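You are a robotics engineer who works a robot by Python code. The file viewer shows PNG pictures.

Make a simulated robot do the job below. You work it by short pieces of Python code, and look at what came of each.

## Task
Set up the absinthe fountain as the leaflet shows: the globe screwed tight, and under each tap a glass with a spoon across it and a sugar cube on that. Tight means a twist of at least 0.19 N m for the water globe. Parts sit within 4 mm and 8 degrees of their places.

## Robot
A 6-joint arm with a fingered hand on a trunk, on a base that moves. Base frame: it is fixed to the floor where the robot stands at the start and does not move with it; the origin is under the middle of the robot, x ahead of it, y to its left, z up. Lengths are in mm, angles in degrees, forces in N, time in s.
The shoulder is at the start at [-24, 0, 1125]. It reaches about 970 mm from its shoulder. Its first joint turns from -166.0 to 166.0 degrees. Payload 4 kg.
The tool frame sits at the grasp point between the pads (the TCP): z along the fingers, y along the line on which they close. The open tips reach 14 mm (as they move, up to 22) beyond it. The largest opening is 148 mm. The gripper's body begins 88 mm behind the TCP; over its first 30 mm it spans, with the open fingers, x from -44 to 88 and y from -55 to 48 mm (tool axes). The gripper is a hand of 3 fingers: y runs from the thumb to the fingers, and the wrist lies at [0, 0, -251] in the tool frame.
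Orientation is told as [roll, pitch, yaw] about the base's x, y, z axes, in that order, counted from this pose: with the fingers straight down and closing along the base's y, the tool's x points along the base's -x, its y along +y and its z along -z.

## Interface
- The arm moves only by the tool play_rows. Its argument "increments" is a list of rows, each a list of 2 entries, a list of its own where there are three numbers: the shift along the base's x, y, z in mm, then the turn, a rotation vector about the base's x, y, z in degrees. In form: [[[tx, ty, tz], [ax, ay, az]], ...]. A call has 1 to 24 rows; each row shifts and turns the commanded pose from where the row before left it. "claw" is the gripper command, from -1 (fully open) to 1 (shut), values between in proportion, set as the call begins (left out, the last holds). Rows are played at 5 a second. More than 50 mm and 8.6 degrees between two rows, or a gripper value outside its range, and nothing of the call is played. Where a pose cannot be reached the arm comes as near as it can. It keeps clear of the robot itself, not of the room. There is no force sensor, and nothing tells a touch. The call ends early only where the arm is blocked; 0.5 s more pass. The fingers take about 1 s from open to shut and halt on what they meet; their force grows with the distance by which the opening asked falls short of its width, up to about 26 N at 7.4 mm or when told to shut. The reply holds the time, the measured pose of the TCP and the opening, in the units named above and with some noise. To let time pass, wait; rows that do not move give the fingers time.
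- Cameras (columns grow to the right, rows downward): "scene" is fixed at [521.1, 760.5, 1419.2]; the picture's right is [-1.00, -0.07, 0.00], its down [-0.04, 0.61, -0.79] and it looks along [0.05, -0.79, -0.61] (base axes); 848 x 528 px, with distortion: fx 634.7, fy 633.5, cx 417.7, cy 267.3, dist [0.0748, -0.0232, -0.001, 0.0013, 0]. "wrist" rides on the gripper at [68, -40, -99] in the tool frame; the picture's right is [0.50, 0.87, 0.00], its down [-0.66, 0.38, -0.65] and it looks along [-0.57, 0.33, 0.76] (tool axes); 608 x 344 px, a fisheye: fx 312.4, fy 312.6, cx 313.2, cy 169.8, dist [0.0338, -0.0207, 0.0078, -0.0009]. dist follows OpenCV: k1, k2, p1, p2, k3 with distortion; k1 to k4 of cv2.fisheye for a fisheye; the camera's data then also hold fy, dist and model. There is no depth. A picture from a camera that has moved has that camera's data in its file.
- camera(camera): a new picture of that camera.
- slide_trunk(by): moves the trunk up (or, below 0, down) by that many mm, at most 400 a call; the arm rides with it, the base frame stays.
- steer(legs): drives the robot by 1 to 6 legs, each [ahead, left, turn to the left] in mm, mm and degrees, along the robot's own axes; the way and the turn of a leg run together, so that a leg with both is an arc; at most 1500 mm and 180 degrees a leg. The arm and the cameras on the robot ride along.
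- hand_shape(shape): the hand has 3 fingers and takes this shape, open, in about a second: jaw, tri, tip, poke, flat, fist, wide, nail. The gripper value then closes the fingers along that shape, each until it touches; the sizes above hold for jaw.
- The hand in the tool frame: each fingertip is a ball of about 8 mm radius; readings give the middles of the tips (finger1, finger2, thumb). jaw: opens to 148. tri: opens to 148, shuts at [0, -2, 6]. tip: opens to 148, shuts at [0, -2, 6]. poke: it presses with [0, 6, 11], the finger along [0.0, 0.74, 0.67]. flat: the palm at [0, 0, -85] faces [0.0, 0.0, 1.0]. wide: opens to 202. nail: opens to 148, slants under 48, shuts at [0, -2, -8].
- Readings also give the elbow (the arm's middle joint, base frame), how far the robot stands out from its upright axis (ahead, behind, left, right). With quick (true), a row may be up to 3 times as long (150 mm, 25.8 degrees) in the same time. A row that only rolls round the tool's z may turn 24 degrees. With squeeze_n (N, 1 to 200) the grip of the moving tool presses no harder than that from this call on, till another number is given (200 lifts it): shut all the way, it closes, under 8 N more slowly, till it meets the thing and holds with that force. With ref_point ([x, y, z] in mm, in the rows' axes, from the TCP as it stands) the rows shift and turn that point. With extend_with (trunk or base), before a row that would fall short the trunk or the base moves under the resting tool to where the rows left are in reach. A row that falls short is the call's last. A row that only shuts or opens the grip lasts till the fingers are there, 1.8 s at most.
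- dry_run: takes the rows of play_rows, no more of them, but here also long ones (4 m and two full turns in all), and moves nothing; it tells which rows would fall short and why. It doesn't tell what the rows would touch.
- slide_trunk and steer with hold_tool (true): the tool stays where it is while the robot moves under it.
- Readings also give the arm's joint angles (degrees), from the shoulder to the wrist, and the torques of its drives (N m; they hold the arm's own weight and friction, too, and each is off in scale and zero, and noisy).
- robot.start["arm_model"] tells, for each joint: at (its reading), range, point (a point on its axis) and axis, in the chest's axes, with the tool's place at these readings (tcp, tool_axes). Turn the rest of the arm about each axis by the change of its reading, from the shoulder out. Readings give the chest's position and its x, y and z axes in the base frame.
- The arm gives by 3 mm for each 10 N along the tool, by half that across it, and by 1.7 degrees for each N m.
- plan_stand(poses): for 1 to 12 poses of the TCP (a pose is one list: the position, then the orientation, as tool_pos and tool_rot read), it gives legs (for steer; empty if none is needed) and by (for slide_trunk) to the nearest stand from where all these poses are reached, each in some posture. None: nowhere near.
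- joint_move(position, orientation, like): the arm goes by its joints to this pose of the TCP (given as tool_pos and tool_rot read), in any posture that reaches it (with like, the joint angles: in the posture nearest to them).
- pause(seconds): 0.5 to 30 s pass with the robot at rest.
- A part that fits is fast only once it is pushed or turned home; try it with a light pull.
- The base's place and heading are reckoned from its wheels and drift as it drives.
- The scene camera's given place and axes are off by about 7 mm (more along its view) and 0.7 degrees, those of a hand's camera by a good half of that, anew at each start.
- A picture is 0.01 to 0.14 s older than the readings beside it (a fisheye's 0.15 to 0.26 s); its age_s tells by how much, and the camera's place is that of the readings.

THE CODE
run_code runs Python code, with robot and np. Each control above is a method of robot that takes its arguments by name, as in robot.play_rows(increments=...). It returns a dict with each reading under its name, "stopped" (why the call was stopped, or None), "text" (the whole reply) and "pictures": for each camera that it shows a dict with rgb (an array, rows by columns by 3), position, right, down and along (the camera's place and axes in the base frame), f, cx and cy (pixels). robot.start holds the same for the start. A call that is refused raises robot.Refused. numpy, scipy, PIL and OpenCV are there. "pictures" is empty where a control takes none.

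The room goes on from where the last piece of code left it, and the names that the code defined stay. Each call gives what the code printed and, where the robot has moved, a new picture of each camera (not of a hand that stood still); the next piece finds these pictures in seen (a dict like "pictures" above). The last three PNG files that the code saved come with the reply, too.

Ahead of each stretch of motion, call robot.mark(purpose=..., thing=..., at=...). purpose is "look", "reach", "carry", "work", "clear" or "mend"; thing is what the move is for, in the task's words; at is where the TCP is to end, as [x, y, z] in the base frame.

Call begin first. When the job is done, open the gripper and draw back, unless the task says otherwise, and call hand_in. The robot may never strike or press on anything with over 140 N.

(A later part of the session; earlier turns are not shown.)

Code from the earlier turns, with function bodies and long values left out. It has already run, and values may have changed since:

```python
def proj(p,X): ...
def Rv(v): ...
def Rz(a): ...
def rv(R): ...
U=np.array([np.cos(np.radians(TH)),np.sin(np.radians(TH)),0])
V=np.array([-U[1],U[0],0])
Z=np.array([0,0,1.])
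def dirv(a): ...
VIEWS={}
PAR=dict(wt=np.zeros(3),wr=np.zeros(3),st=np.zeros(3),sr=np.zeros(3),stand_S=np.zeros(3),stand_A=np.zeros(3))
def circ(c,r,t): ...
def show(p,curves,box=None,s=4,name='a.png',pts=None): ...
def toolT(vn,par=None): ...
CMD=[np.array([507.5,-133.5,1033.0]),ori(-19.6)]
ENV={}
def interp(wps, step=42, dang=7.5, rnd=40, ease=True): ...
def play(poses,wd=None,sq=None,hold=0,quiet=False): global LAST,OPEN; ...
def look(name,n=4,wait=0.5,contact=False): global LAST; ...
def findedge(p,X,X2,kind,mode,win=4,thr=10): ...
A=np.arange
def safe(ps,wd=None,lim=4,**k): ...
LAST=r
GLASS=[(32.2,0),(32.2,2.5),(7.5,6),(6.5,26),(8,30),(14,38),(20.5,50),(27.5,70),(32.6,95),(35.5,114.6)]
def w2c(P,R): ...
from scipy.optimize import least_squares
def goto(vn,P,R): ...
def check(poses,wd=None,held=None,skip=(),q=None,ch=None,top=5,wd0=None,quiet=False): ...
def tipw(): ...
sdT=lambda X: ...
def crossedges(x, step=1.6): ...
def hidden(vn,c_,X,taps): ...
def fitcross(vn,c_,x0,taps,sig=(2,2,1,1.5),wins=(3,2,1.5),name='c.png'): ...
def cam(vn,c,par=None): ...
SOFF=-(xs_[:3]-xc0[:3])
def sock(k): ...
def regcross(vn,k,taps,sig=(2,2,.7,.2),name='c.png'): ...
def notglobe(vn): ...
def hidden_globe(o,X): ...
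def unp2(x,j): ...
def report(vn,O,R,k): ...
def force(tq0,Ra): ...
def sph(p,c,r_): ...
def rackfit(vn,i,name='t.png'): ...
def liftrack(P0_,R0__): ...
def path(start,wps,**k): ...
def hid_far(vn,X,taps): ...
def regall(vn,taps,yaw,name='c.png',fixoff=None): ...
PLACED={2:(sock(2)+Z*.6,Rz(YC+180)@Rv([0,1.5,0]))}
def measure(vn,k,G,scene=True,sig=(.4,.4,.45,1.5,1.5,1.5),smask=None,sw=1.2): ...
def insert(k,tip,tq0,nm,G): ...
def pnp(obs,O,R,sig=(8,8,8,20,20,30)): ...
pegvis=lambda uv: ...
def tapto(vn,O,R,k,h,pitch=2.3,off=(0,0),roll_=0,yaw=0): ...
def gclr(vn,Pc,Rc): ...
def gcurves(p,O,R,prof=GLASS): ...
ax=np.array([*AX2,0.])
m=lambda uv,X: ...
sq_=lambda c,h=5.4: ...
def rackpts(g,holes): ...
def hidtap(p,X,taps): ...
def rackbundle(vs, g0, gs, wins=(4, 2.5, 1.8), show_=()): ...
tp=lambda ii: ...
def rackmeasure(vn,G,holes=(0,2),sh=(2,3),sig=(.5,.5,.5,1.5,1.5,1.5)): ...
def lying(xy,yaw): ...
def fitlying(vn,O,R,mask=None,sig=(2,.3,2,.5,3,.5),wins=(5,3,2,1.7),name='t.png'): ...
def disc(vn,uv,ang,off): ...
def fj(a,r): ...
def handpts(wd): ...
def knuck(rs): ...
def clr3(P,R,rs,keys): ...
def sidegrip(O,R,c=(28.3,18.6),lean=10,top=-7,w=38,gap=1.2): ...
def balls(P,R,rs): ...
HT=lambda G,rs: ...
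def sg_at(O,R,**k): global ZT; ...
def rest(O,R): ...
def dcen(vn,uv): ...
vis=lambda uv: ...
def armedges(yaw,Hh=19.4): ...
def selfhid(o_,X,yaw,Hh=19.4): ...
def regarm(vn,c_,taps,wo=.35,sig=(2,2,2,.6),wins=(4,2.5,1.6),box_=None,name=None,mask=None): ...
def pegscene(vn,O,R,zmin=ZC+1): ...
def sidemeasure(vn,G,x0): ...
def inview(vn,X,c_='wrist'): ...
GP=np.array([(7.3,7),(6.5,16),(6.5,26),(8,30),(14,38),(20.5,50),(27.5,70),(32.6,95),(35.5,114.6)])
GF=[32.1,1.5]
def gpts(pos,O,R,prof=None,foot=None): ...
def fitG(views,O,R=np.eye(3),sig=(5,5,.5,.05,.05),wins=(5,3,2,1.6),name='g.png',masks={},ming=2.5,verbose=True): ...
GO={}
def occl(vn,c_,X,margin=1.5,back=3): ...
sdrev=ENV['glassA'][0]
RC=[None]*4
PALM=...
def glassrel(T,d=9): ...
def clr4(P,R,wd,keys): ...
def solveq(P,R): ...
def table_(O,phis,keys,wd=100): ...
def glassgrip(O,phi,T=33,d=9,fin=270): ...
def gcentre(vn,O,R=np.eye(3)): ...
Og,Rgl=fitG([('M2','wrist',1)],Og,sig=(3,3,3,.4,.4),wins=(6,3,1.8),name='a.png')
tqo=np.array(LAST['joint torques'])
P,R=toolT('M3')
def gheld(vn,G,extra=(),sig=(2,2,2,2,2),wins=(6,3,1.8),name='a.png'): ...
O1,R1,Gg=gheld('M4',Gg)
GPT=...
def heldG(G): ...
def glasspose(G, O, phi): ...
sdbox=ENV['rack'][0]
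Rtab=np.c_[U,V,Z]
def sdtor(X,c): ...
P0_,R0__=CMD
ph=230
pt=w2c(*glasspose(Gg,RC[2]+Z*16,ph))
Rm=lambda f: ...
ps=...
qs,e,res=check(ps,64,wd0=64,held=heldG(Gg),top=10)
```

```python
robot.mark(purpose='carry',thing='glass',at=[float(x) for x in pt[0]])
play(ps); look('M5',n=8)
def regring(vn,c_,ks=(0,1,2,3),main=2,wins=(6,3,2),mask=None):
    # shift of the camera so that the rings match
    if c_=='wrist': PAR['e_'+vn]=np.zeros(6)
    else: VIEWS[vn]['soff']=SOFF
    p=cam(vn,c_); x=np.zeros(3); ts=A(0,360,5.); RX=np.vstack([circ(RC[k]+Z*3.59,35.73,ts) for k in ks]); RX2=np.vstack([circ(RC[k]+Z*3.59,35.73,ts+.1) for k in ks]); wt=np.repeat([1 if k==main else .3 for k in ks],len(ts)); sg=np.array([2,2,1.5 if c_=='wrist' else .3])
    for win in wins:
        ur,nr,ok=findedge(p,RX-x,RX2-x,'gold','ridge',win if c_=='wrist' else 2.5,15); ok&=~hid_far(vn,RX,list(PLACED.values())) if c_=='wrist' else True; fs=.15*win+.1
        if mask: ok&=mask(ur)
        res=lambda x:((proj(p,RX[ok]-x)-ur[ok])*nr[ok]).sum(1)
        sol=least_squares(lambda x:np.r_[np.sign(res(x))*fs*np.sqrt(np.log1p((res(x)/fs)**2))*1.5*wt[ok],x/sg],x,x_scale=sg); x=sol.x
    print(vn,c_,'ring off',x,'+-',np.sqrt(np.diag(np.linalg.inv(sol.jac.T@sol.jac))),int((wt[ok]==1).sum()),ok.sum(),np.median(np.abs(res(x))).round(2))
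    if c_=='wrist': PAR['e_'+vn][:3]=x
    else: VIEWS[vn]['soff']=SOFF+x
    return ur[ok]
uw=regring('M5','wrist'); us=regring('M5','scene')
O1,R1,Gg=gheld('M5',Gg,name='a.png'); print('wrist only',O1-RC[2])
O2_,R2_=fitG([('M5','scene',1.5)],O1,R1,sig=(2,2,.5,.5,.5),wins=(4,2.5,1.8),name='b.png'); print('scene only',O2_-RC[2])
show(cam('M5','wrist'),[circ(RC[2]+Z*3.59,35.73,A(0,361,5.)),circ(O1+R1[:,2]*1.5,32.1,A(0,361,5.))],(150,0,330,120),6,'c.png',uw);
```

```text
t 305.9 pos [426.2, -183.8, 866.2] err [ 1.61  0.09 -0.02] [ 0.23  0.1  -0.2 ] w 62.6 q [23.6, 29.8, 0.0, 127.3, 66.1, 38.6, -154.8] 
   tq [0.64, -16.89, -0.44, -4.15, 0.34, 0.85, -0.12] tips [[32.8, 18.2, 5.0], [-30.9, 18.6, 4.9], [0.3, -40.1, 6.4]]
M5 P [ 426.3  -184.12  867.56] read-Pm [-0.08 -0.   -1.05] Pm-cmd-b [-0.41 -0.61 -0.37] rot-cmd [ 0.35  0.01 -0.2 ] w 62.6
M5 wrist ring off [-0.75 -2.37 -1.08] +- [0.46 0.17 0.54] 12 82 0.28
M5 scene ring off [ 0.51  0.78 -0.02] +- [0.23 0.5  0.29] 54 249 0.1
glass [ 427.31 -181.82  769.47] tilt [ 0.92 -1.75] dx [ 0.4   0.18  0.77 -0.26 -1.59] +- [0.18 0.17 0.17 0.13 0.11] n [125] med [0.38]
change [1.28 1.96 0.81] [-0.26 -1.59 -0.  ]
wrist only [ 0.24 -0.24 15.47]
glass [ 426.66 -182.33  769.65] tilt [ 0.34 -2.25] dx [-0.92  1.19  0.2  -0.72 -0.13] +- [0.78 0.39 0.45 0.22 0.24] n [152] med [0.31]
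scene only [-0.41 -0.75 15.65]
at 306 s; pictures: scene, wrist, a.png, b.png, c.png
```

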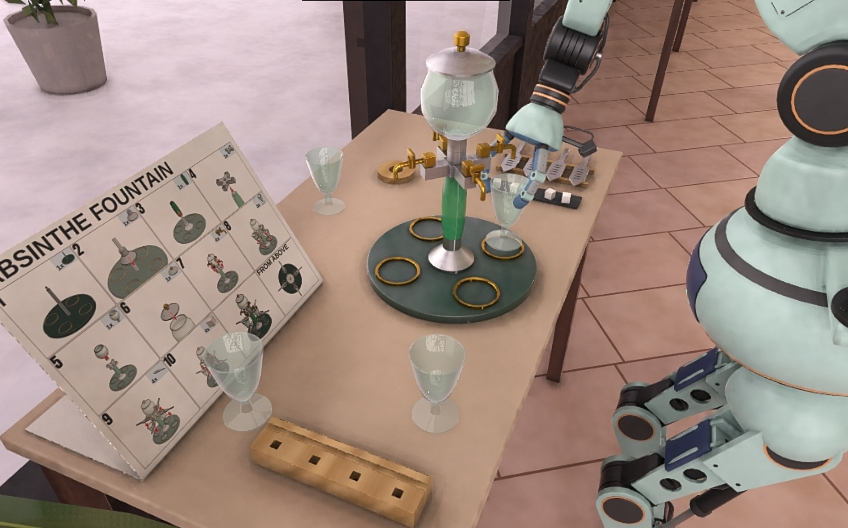

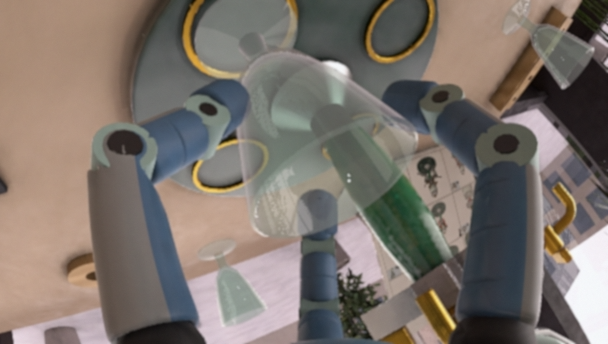

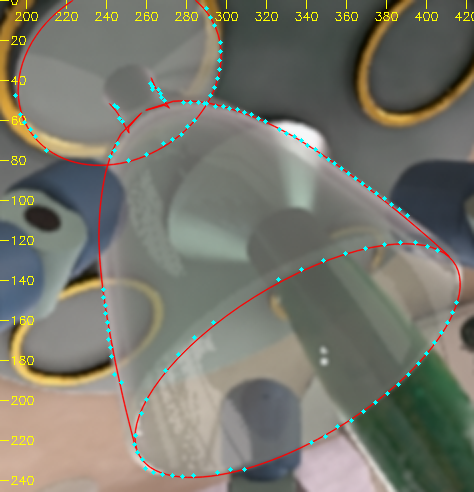

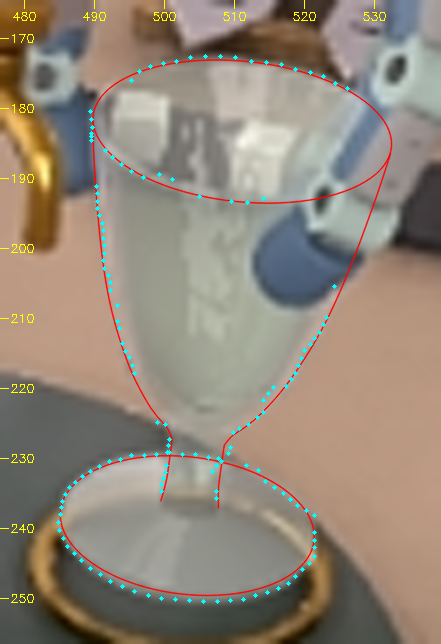

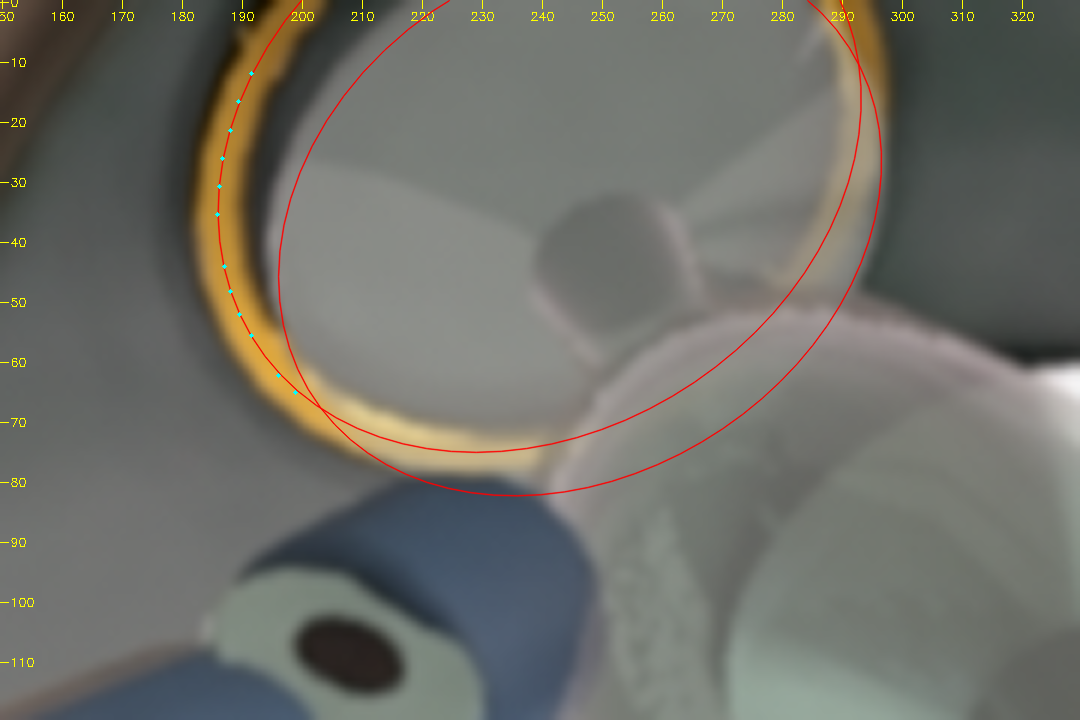

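```python
P,R=toolT('M5'); print(clr4(P-Z*16,R,64,['t2']),clr4(P-Z*16,R,96,['t2','col']))
P0_,R0__=CMD; d=np.array([.1,.5,0]); tq0=np.array(LAST['joint torques'])
robot.mark(purpose='carry',thing='glass',at=[float(x) for x in P0_+d-Z*16])
play([(P0_+d-Z*z,R0__) for z in (4,9,13,15.8)]); print(force(tq0,np.eye(3))); look('M6',n=8,wait=0,contact=True)
uw=regring('M6','wrist'); us=regring('M6','scene')
O1,R1,Gg=gheld('M6',Gg,name=None); print('wrist only',O1-RC[2])
O2_,R2_=fitG([('M6','scene',1.5)],O1,R1,sig=(2,2,.5,.5,.5),wins=(4,2.5,1.8),name='b.png'); print('scene only',O2_-RC[2])
show(cam('M6','wrist'),[],(150,0,330,120),6,'c.png');
```

```text
{'t2': (6.9, 140)} {'t2': (6.9, 140), 'col': (37.0, 23)}
t 307.4 pos [426.4, -183.8, 853.0] err [ 1.71 -0.41  2.58] [ 0.31  0.03 -0.2 ] w 61.6 q [23.5, 32.1, 0.0, 127.1, 68.6, 37.9, -157.8] 
   tq [1.09, -16.38, -0.14, -3.2, 0.15, 0.47, -0.11] tips [[33.0, 19.3, 5.8], [-31.0, 19.1, 4.8], [0.3, -40.1, 6.4]]
[-2.93  0.56  0.53]
M6 P [ 426.11 -184.15  853.3 ] read-Pm [ 0.29  0.35 -0.3 ] Pm-cmd-b [-0.57 -0.96  1.28] rot-cmd [ 0.34  0.03 -0.22] w 61.6
M6 wrist ring off [-0.23 -1.27 -0.58] +- [0.37 0.15 0.46] 14 99 0.26
M6 scene ring off [ 0.48  0.79 -0.02] +- [0.22 0.49 0.29] 72 267 0.11
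glass [ 428.37 -181.86  755.98] tilt [-0.11 -1.77] dx [ 0.01 -0.14  0.27 -0.87  0.47] +- [0.18 0.18 0.19 0.15 0.12] n [120] med [0.43]
change [ 0.77 -1.09  0.26] [-0.87  0.47  0.  ]
wrist only [ 1.3  -0.28  1.98]
glass [ 426.8  -180.79  755.88] tilt [ 0.24 -1.68] dx [ 0.03  1.49 -0.07  0.33 -0.1 ] +- [0.73 0.36 0.45 0.21 0.23] n [149] med [0.21]
scene only [-0.27  0.78  1.88]
at 307 s; pictures: scene, wrist, b.png, c.png
```

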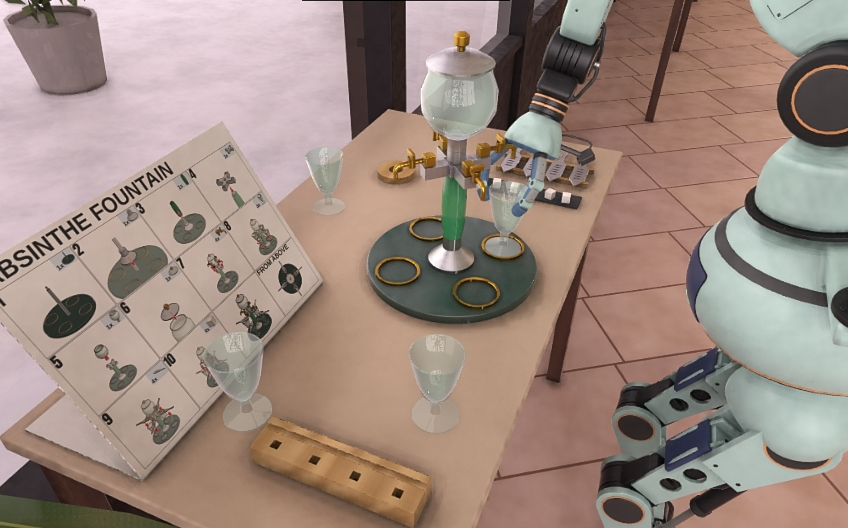

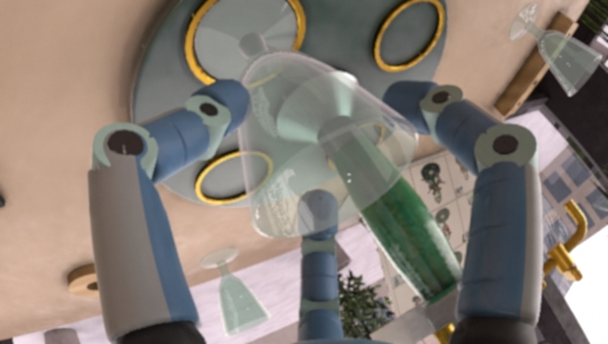

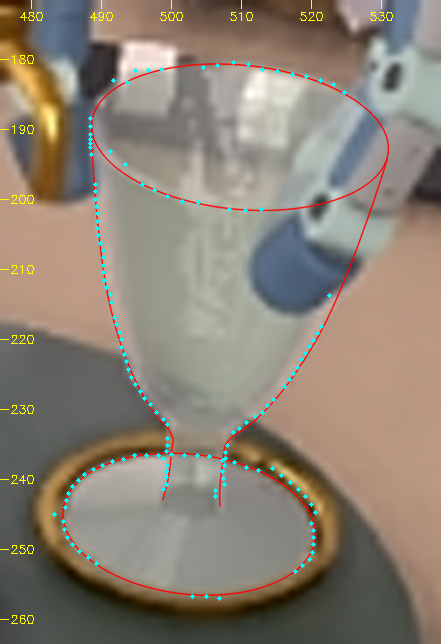

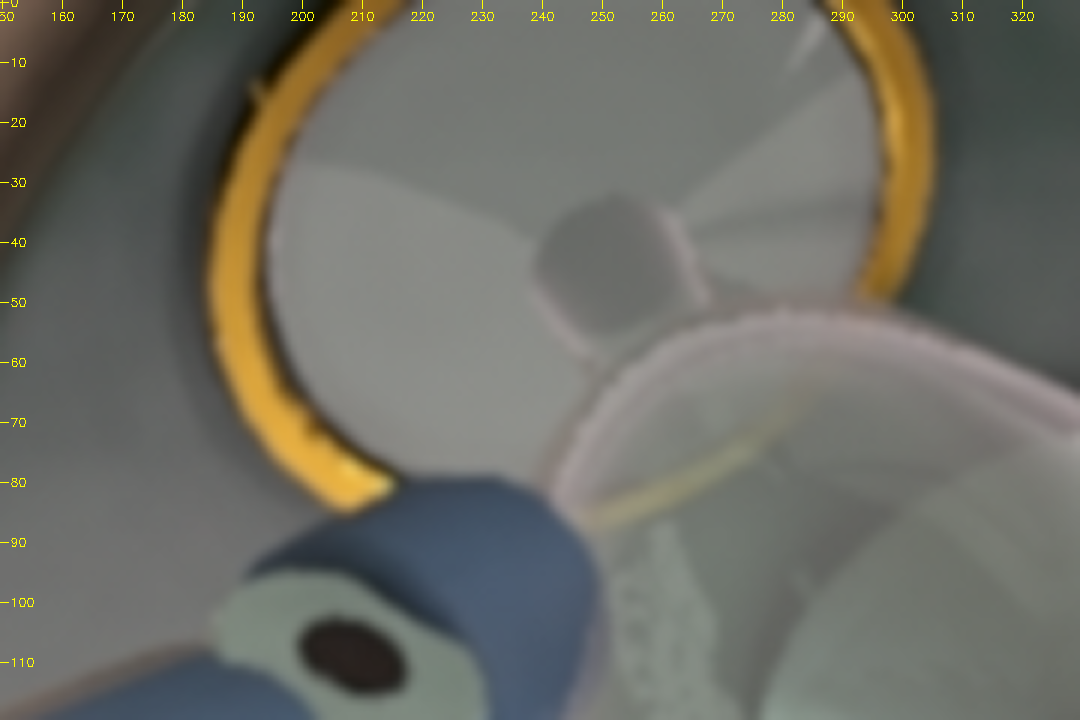

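```python
ZB=755.2
for k in range(4): RC[k][2]=754.
def addglass(k): ENV['g%d'%k]=(sdrev,RC[k]*[1,1,0]+Z*ZB,GLASS)
addglass(2)
def release_rows():
    P0_,R0__=CMD; z_=R0__[:,2]; return [(P0_-Z*.5,R0__),(P0_-z_*2,R0__),(P0_-z_*12,R0__),(P0_-z_*30,R0__)]
rel=release_rows(); P0_,R0__=CMD; z_=R0__[:,2]
Pg,Rg=glassgrip(GO['A'],200,T=35); pa=w2c(Pg-Rg[:,2]*60,Rg); Rm=lambda f:Rv(rv(pa[1]@R0__.T)*f)@R0__
ps=rel+path(rel[-1],[(P0_-z_*55+dirv(230)*25,R0__),(ax+dirv(255)*205+Z*905,Rm(.3)),(ax+dirv(295)*225+Z*910,Rm(.7)),(pa[0]-Rg[:,2]*25+dirv(200)*15,pa[1]),pa],rnd=50)
qs,e,res=check(ps,100,wd0=80,held=PALM,top=10); print(qs[::2].round(0))
```

```text
n 16 ikerr 0.3 qend [ 15.  54.   0.  66.  49.  41. -88.] maxdq [3. 4. 0. 7. 4. 3. 8.] min|J6| 37.0
  clear [('t2', (3.3, 0, 140)), ('g2', (9.4, 0, 21)), ('col', (33.7, 1, 23)), ('crossA', (36.0, 1, 15)), ('glassA', (37.3, 15, 11)), ('t3', (38.1, 10, 11)), ('rod', (45.1, 1, 23)), ('ring2', (47.1, 0, 35)), ('base', (52.4, 0, 35)), ('crossB', (54.2, 2, 18))]
[[  24.   32.    0.  127.   69.   38. -158.]
 [  24.   32.    0.  127.   69.   38. -158.]
 [  26.   28.    0.  128.   63.   40. -154.]
 [  32.   27.    0.  124.   55.   45. -149.]
 [  33.   33.    0.  110.   52.   49. -138.]
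 [  30.   37.    0.   99.   53.   49. -127.]
 [  24.   42.    0.   88.   53.   46. -113.]
 [  18.   48.    0.   76.   51.   42.  -97.]
 [  15.   54.    0.   66.   49.   41.  -88.]]
at 307 s; pictures: none, as the robot has not moved
```

```python
Pg,Rg=glassgrip(GO['A'],200); pa=w2c(Pg-Rg[:,2]*60,Rg); rel[0]=(P0_,R0__)
ps=rel+path(rel[-1],[(P0_-z_*55+dirv(230)*25,R0__),(ax+dirv(255)*205+Z*905,Rm(.3)),(ax+dirv(295)*225+Z*910,Rm(.7)),(pa[0]-Rg[:,2]*25+dirv(200)*15,pa[1]),pa],rnd=50)
qs,e,res=check(ps,100,wd0=80,held=PALM,top=4)
robot.mark(purpose='clear',thing='glass',at=[float(x) for x in rel[-1][0]])
play(ps[:4],wd=100,quiet=True)
robot.mark(purpose='reach',thing='glass',at=[float(x) for x in pa[0]])
play(ps[4:]); look('N1',n=8)
Og,Rgl=fitG([('N1','wrist',1)],GO['A'],sig=(5,5,2,.3,.3),wins=(9,5,3,1.8),name='a.png'); gcentre('N1',Og)
us=regring('N1','scene'); O2_,R2_=fitG([('N1','scene',1.5)],RC[2]*[1,1,0]+Z*ZB,sig=(2,2,1,1,1),wins=(4,2.5,1.8),name='b.png'); print('placed',O2_-RC[2])
```

```text
n 16 ikerr 0.3 qend [ 14.  54.   0.  64.  44.  42. -84.] maxdq [3. 4. 0. 7. 4. 3. 9.] min|J6| 38.0
  clear [('t2', (3.4, 0, 140)), ('g2', (9.4, 0, 21)), ('col', (33.7, 1, 23)), ('crossA', (35.9, 0, 15))]
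t 312.3 pos [733.1, -332.3, 889.3] err [1.46 1.18 3.05] [ 0.22 -0.03 -0.22] w 100.1 q [13.8, 54.2, 0.0, 64.2, 44.2, 41.8, -83.3] 
   tq [0.99, -24.72, -0.2, -7.53, 0.43, -0.01, -0.07] tips [[49.2, 29.2, 6.1], [-50.3, 28.8, 6.4], [-0.1, -58.7, 5.4]]
N1 P [ 732.46 -332.87  888.73] read-Pm [0.75 0.   0.39] Pm-cmd-b [-1.69  0.57  1.26] rot-cmd [ 0.17 -0.24 -0.25] w 100.1
glass [ 770.08 -319.29  737.66] tilt [0.06 0.23] dx [ 4.19  0.33 -1.74  0.06  0.23] +- [0.33 0.11 0.3  0.14 0.16] n [163] med [0.38]
balls z [162.7 162.1 113. ] gaps [41.2 40.  42.2] centre [-34.93 -10.88 146.05]
N1 scene ring off [ 0.5   0.76 -0.01] +- [0.22 0.48 0.29] 72 269 0.1
glass [ 426.4  -180.69  755.09] tilt [-0.34  0.21] dx [-0.41  1.3  -0.12 -0.34  0.21] +- [0.18 1.15 0.73 0.23 0.18] n [201] med [0.24]
placed [-0.67  0.88  1.09]
at 313 s; pictures: scene, wrist, a.png, b.png
```

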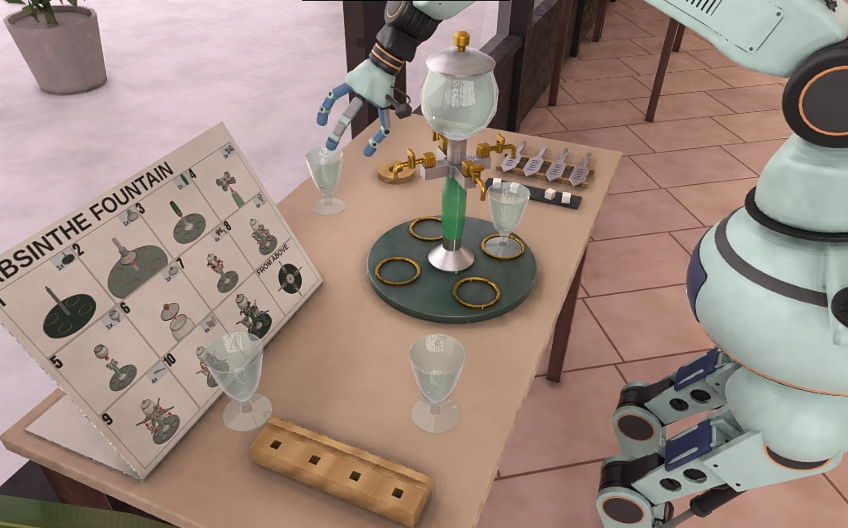

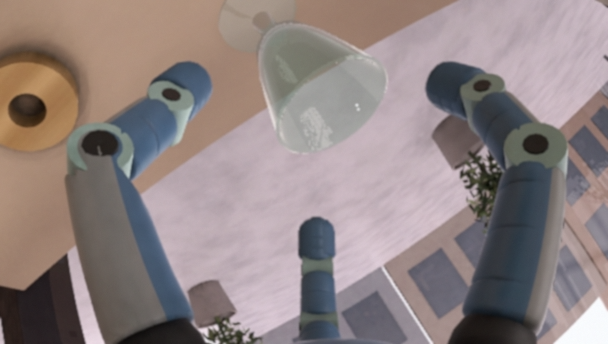

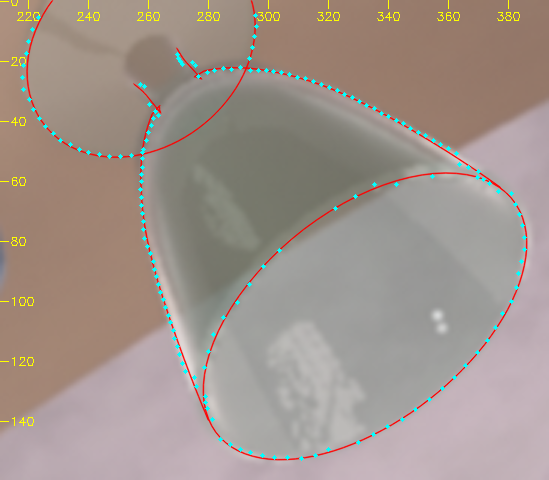

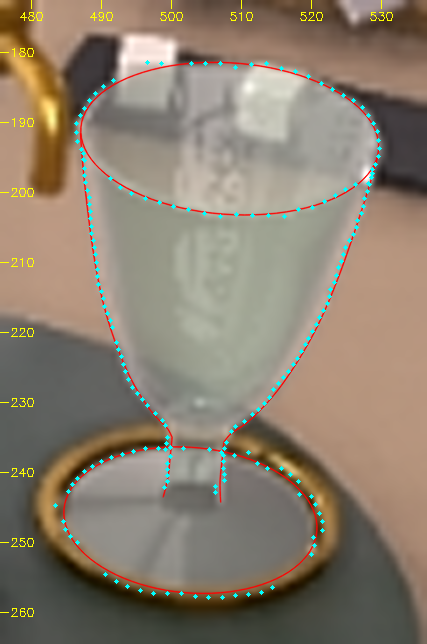

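```python
def gaps(vn,O):
    P,Rt=toolT(vn); B=(np.array(VIEWS[vn]['last']['fingertips'])+np.array([dirv(a)*2.4 for a in(30,150,270)]))@Rt.T+P; return sdrev(B-O,np.zeros(3),GLASS)-10.3,(P+Rt[:,2]*6-O)
def pickglass(vn,Og,phi,nm,fin=270):
    Pg,Rg=glassgrip(Og,phi,fin=fin); pg=goto(vn,Pg,Rg); ps=interp([(pg[0]-Rg[:,2]*25,pg[1]),pg],step=22); safe(ps,92,lim=3,top=3)
    robot.mark(purpose='reach',thing='glass',at=[float(x) for x in pg[0]])
    play(ps,wd=92,quiet=True); look(nm+'2',n=8,wait=0)
    Og,_=fitG([(nm+'2','wrist',1)],Og,sig=(3,3,3,.4,.4),wins=(6,3,1.8),name=None); g_,c_=gaps(nm+'2',Og); print('gaps',g_,'centre',c_)
    if np.ptp(g_)>2.6 or abs(c_[2]-93.1)>2: return Og,None
    play([],wd=0,sq=10,hold=1,quiet=True); P,R=toolT(nm+'2'); G=(R.T@(Og-P),R.T); P0_,R0__=CMD
    robot.mark(purpose='carry',thing='glass',at=[float(x) for x in P0_+Z*14])
    play([(P0_+Z*z,R0__) for z in (1.5,4,8,14)]); look(nm+'4',n=8,wait=0)
    O1,R1,G=gheld(nm+'4',G,wins=(8,4,1.8)); gcentre(nm+'4',O1,R1); return Og,G
ENV['glassA']=(sdrev,Og.copy(),GLASS)
Og,Gg=pickglass('N1',Og,200,'N')
```

```text
n 4 ikerr 0.2 qend [ 11.  64.   0.  52.  41.  42. -79.] maxdq [1. 3. 0. 4. 1. 0. 2.] min|J6| 42.0
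  clear [('glassA', (6.4, 2, 11)), ('lid', (40.0, 3, 71)), ('globe', (43.6, 3, 71))]
N2 P [ 769.17 -322.69  835.93] read-Pm [ 0.36 -0.17 -0.27] Pm-cmd-b [-0.41 -0.79  1.47] rot-cmd [ 0.33 -0.49 -0.53] w 90.7
glass [ 768.92 -319.52  739.39] tilt [0.02 0.2 ] dx [-0.91 -0.26  1.72  0.02  0.2 ] +- [0.18 0.08 0.12 0.11 0.1 ] n [161] med [0.28]
gaps [ 8.87 11.19  7.94] centre [ 2.93 -0.42 91.53]
at 314 s; pictures: scene, wrist
```

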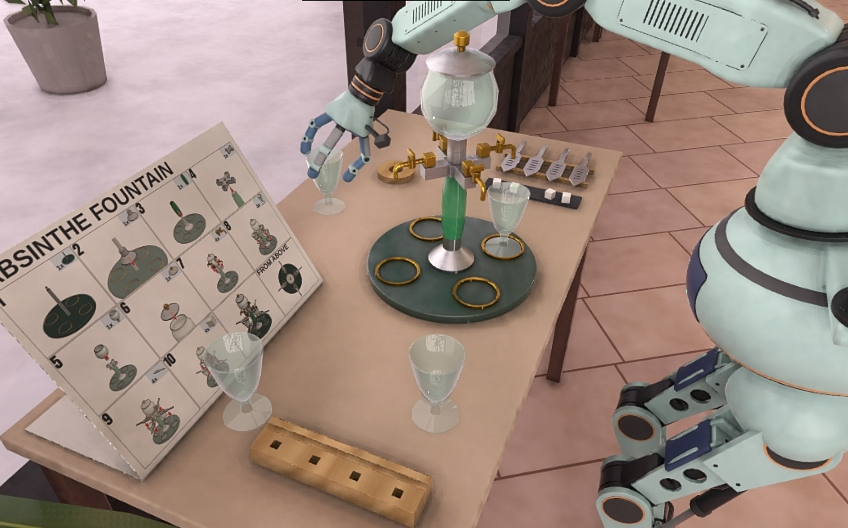

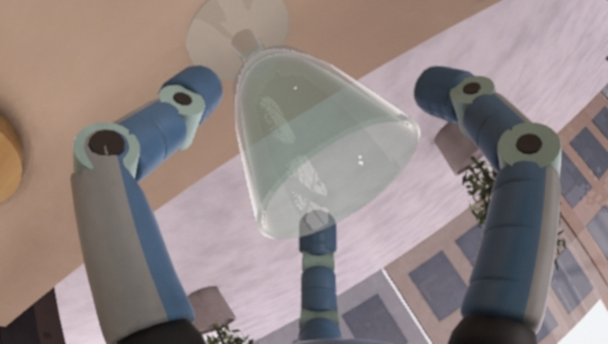

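```python
def finishglass(vn,Og,phi,nm,fix=True,rad=-2.2):
    g_,c_=gaps(vn,Og); d=dirv(phi)*rad+Z*93.1-c_; P,R=toolT(vn)
    if fix: robot.mark(purpose='reach',thing='glass',at=[float(x) for x in CMD[0]+d]); play([(CMD[0]+d,CMD[1])],quiet=True); P=P+d
    play([],wd=0,sq=10,hold=1,quiet=True); G=(R.T@(Og-P),R.T); P0_,R0__=CMD
    robot.mark(purpose='carry',thing='glass',at=[float(x) for x in P0_+Z*14])
    play([(P0_+Z*z,R0__) for z in (1.5,4,8,14)]); look(nm+'4',n=8,wait=0)
    O1,R1,G=gheld(nm+'4',G,wins=(8,4,1.8)); gcentre(nm+'4',O1,R1); return G
Gg=finishglass('N2',Og,200,'N')
ENV.pop('glassA'); P0_,R0__=CMD; ph=265
def placepose(G,k,ph,h=16,minlean=31.5):
    P_,R_=glasspose(G,RC[k]*[1,1,0]+Z*(ZB+h),ph); ln=np.degrees(np.arccos(-R_[2,2]))
    if ln<minlean: R_=Rv(np.cross(Z,dirv(ph))*(minlean-ln))@R_; P_=RC[k]*[1,1,0]+Z*(ZB+h)-R_@G[0]
    return P_,R_
pt=w2c(*placepose(Gg,3,ph)); Rm=lambda f:Rv(rv(pt[1]@R0__.T)*f)@R0__; print(rv(pt[1]@R0__.T))
ps=interp([(P0_+[-15,-5,35],Rm(.08)),(pt[0]+dirv(315)*105+Z*15,Rm(.65)),(pt[0]+dirv(290)*45+Z*6,pt[1]),pt],rnd=60,step=36)
qs,e,res=check(ps,64,wd0=64,held=heldG(Gg),top=10); print(qs[::2].round(0))
```

```text
t 317.5 pos [769.7, -319.7, 850.4] err [3.11 1.47 1.53] [ 0.27 -0.53 -0.47] w 63.7 q [11.2, 62.3, 0.0, 53.6, 41.7, 41.8, -78.4] 
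   tq [0.51, -26.29, -0.29, -8.82, 0.64, -0.03, -0.05] tips [[33.3, 17.8, 5.1], [-31.0, 17.2, 5.3], [-0.1, -42.0, 6.0]]
N4 P [ 769.01 -320.44  850.67] read-Pm [ 0.52  0.52 -0.35] Pm-cmd-b [0.59 0.75 0.28] rot-cmd [ 0.3  -0.5  -0.45] w 63.7
glass [ 772.09 -318.39  753.54] tilt [ 0.81 -1.64] dx [ 0.46 -0.93  0.95  0.84 -1.63] +- [0.22 0.09 0.14 0.11 0.12] n [136] med [0.33]
change [2.46 0.1  0.99] [ 0.84 -1.63 -0.  ]
balls z [102.6 102.4  68.9] gaps [-3.1 -7.3 -2.6] centre [ 2.23  2.01 92.07]
[-1.07  0.7  65.02]
n 12 ikerr 0.0 qend [  15.   48.    0.   82.   32.   64. -140.] maxdq [1. 3. 0. 8. 2. 4. 8.] min|J6| 42.0
  clear [('t3', (10.4, 11, 199)), ('ring3', (11.7, 11, 98)), ('base', (17.2, 11, 98)), ('crossB', (25.5, 11, 4)), ('table', (30.2, 0, 98)), ('bell', (31.4, 11, 74)), ('col', (37.2, 11, 11)), ('g2', (48.4, 11, 436)), ('rod', (48.7, 11, 11)), ('crossA', (48.7, 11, 424))]
[[  11.   62.    0.   54.   42.   42.  -78.]
 [  14.   58.    0.   56.   41.   49.  -86.]
 [  16.   56.    0.   60.   42.   56. -102.]
 [  18.   55.    0.   64.   39.   63. -115.]
 [  19.   54.    0.   67.   35.   68. -127.]
 [  18.   52.    0.   71.   31.   71. -138.]
 [  15.   48.    0.   82.   32.   64. -140.]]
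at 317 s; pictures: scene, wrist, a.png
```

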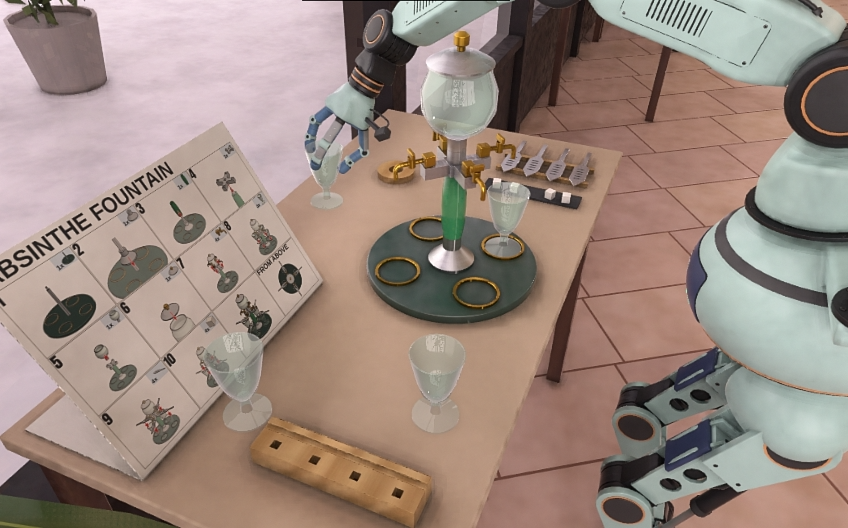

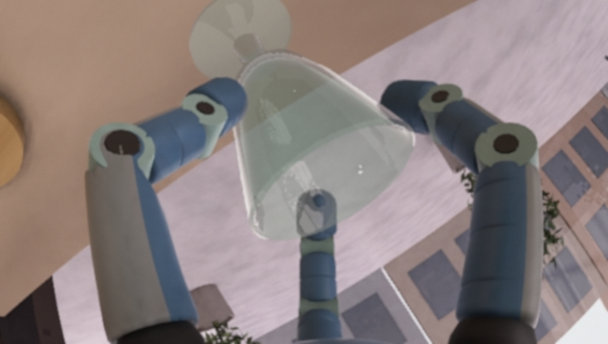

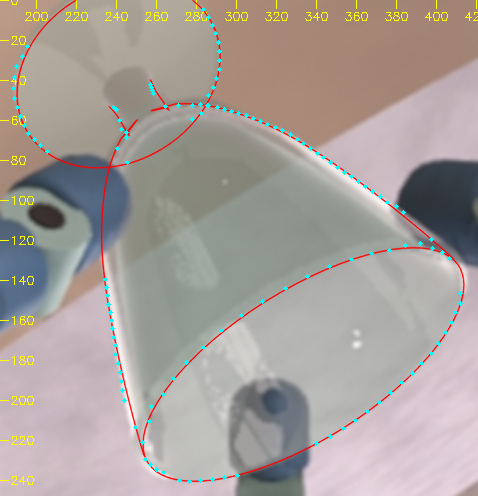

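```python
GP0=GP.copy(); GF0=list(GF)
for s in (1.0,1.01,1.02):
    GP=GP0*[s,1]; GF=[GF0[0]*s,GF0[1]]; print('scale',s)
    for vn in ('M5','M6'):
        O_,R_=fitG([(vn,'wrist',1)],RC[2]+[0,0,15.5 if vn=='M5' else 2],Rv([.3,-1.9,0]),sig=(3,3,3,2,2),wins=(4,2.5,1.8),name=None,verbose=False); O3,R3=fitG([(vn,'wrist',1),(vn,'scene',1.5)],O_,R_,sig=(3,3,3,2,2),wins=(3,1.8),name=None,verbose=False); print('  ',vn,O_-RC[2],rv(R_)[:2],'both',O3-RC[2],rv(R3)[:2])
    for vn,O0 in (('N1',GO['A']),('N2',GO['A']),('M1',GO['B']+[3,0,0]),('M2',GO['B']+[3,0,0])):
        O_,R_=fitG([(vn,'wrist',1)],O0+[2,0,0],sig=(5,5,3,.2,.2),wins=(6,3,1.8),name=None,verbose=False); print('  ',vn,O_)
```

```text
scale 1.0
   M5 [-0.57 -0.49 15.95] [ 0.79 -1.91] both [-0.14 -0.45 15.76] [ 1.31 -2.05]
   M6 [ 2.72 -0.04  1.4 ] [ 0.88 -2.47] both [-0.03  0.91  1.98] [ 1.38 -1.41]
   N1 [ 770.29 -319.35  737.58]
   N2 [ 768.97 -319.53  739.41]
   M1 [ 500.61 -635.24  739.13]
   M2 [ 500.37 -635.41  739.  ]
scale 1.01
   M5 [-1.13 -0.88 15.98] [ 0.76 -1.56] both [-0.47 -0.59 15.75] [ 1.1  -1.85]
   M6 [2.23 0.08 1.49] [ 0.74 -2.23] both [0.02 0.84 1.76] [ 1.16 -1.59]
   N1 [ 771.34 -319.52  736.77]
   N2 [ 769.47 -319.79  739.13]
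   M1 [ 501.27 -635.72  738.58]
   M2 [ 500.76 -635.93  738.71]
scale 1.02
   M5 [-0.71 -0.93 15.73] [ 0.57 -1.45] both [-0.51 -0.7  15.67] [ 0.87 -1.86]
   M6 [1.52 0.18 1.48] [ 0.6  -1.93] both [-0.32  0.62  1.93] [ 0.85 -1.44]
   N1 [ 772.39 -319.68  736.01]
   N2 [ 770.07 -319.95  738.86]
   M1 [ 502.12 -636.37  737.83]
   M2 [ 501.15 -636.33  738.46]
at 317 s; pictures: none, as the robot has not moved
```

```python
GP=GP0*[1.005,1]; GF=[32.4,1.5]
robot.mark(purpose='carry',thing='glass',at=[float(x) for x in pt[0]])
play(ps); look('N5',n=8)
def ringlook(vn,k,G,scene=True):
    uw=regring(vn,'wrist',main=k); us=regring(vn,'scene',main=k)
    O1,R1,G=gheld(vn,G,name='a.png'); print('wrist only',O1-RC[k])
    if scene: O1,R1=fitG([(vn,'wrist',1),(vn,'scene',1.5)],O1,R1,sig=(2,2,2,1,1),wins=(3,1.8),name='b.png'); print('both',O1-RC[k])
    cs=[circ(RC[k]+Z*3.59,35.73,A(0,361,5.)),circ(O1+R1[:,2]*1.5,32.4,A(0,361,5.))]; uv=proj(cam(vn,'wrist'),cs[0]); c=uv.mean(0)
    show(cam(vn,'wrist'),cs,(c[0]-85,0,c[0]+85,120),6,'c.png',uw); P,R=toolT(vn); return O1,R1,(R.T@(O1-P),R.T@R1)
O1,R1,Gg=ringlook('N5',3,Gg,scene=False)
show(cam('N5','scene'),[circ(RC[3]+Z*3.59,35.73,A(0,361,5.)),circ(O1+R1[:,2]*1.5,32.4,A(0,361,5.))],(400,150,465,250),10,'b.png');
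```

```text
t 320.3 pos [560.8, -232.8, 868.9] err [ 3.41 -0.61  2.11] [ 0.02  0.27 -0.09] w 62.9 q [15.4, 48.0, 0.0, 81.2, 32.2, 64.8, -139.8] 
   tq [0.48, -22.76, -0.2, -6.63, 0.35, 0.67, -0.06] tips [[31.8, 17.8, 4.3], [-31.8, 17.2, 6.0], [0.1, -40.9, 5.4]]
N5 P [ 559.68 -231.99  869.28] read-Pm [-0.2   0.29 -0.07] Pm-cmd-b [0.42 0.   1.28] rot-cmd [ 0.12  0.35 -0.2 ] w 62.9
N5 wrist ring off [-0.34 -2.64 -0.7 ] +- [0.46 0.27 0.73] 8 39 0.08
N5 scene ring off [ 0.63  1.15 -0.05] +- [0.28 0.53 0.29] 37 253 0.1
glass [ 559.02 -231.39  771.49] tilt [1.15 0.34] dx [ 0.73  0.05  0.08  0.71 -0.32] +- [0.23 0.1  0.17 0.13 0.12] n [121] med [0.41]
change [-0.36  1.4   0.1 ] [ 0.71 -0.32  0.  ]
wrist only [-1.   -1.05 17.49]
at 321 s; pictures: scene, wrist, a.png, c.png, b.png
```

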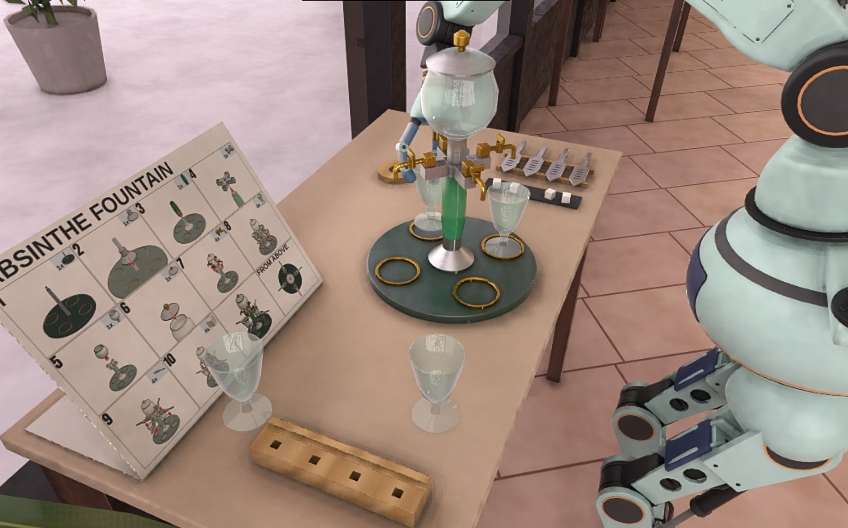

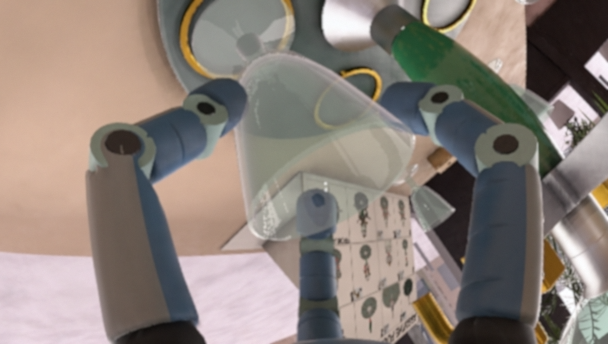

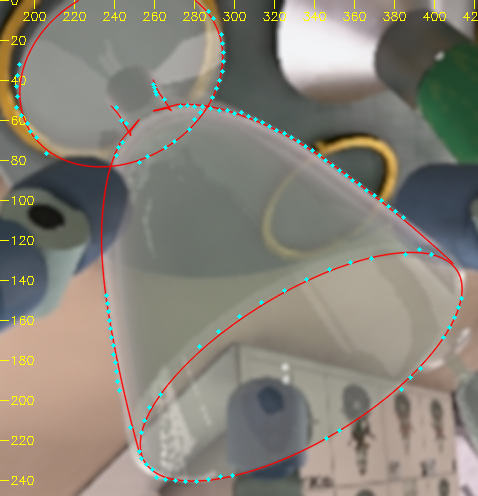

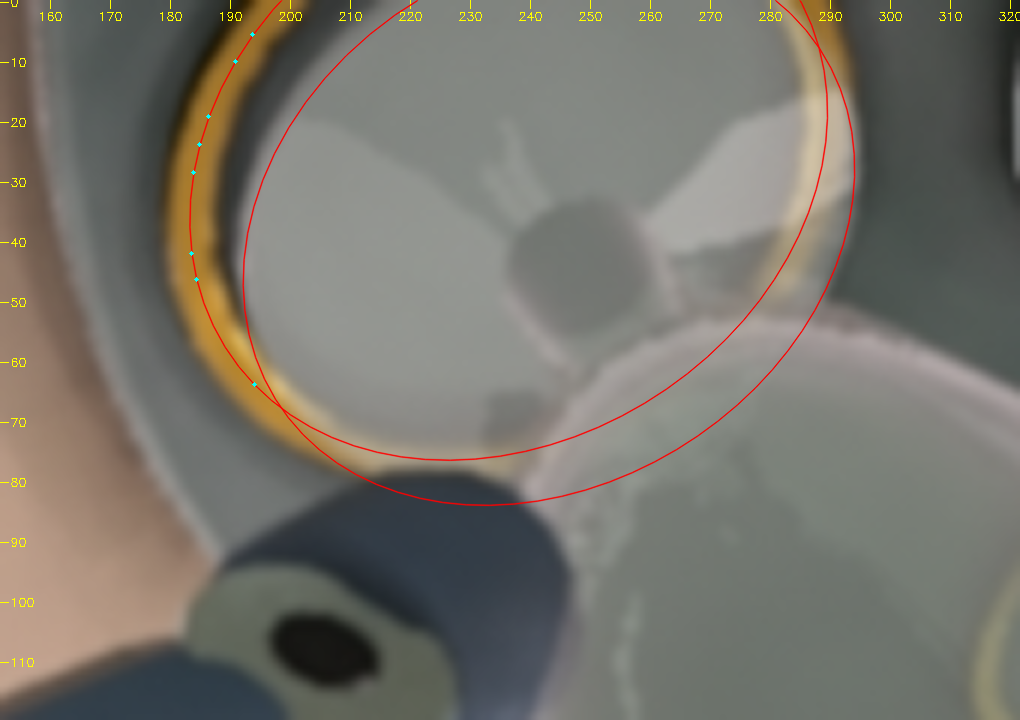

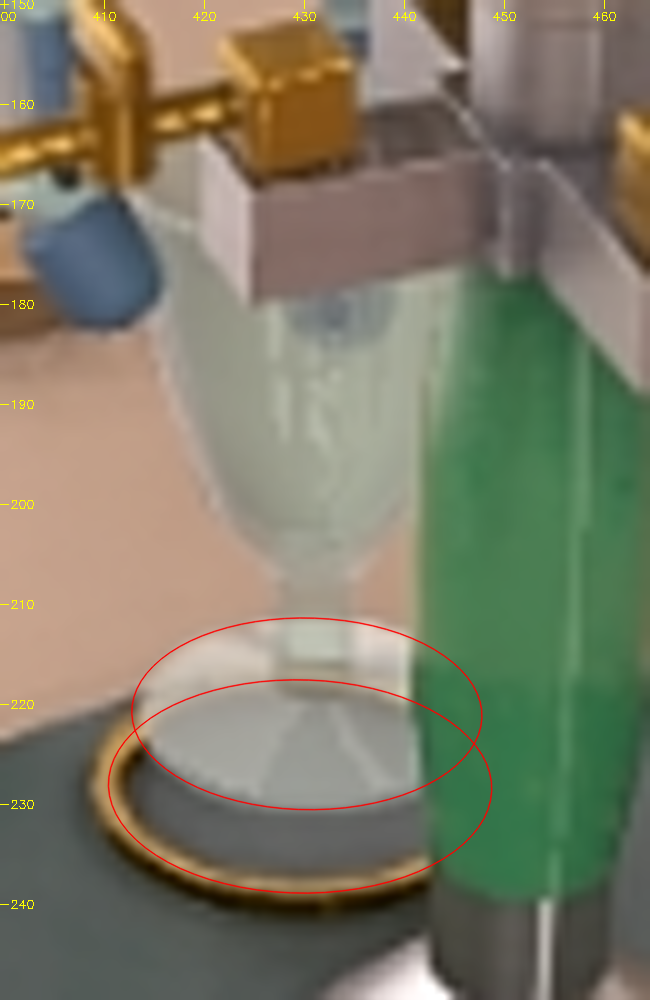

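```python
def setglass(nm,k,G,d,h,scene=True):
    P0_,R0__=CMD; d=np.array([*d,0]); tq0=np.array(LAST['joint torques'])
    robot.mark(purpose='carry',thing='glass',at=[float(x) for x in P0_+d-Z*h])
    play([(P0_+d-Z*z,R0__) for z in (h*.25,h*.57,h*.83,h)]); print(force(tq0,np.eye(3))); look(nm,n=8,wait=0,contact=True)
    return ringlook(nm,k,G,scene)
O1,R1,Gg=setglass('N6',3,Gg,(1.4,1.0),16.5,False)
show(cam('N6','scene'),[],(400,190,465,250),12,'b.png'); show(cam('N6','wrist'),[],(160,0,330,120),6,'a.png');
```

```text
t 321.9 pos [561.0, -230.7, 853.4] err [2.21 0.49 3.11] [ 0.13  0.36 -0.19] w 63.1 q [15.2, 49.8, 0.0, 80.7, 32.6, 63.7, -140.3] 
   tq [0.04, -22.29, -0.05, -6.6, 0.39, 0.4, -0.06] tips [[31.8, 17.8, 4.3], [-31.8, 17.2, 6.0], [0.1, -40.9, 5.4]]
[ 0.12  0.63 -1.43]
N6 P [ 560.29 -231.06  853.1 ] read-Pm [0.71 0.36 0.3 ] Pm-cmd-b [-0.5  -0.06  1.21] rot-cmd [ 0.14  0.35 -0.22] w 63.1
N6 wrist ring off [-0.4  -2.18 -0.25] +- [0.43 0.39 0.72] 12 24 0.17
N6 scene ring off [ 0.62  1.32 -0.07] +- [0.28 0.52 0.29] 51 267 0.14
glass [ 559.02 -229.54  756.01] tilt [1.63 0.52] dx [ 0.04  0.11  0.24  0.47 -0.08] +- [0.25 0.1  0.17 0.13 0.12] n [130] med [0.43]
change [-0.56  0.41  0.26] [ 0.47 -0.08  0.  ]
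wrist only [-1.    0.8   2.01]
at 322 s; pictures: scene, wrist, c.png, b.png, a.png
```

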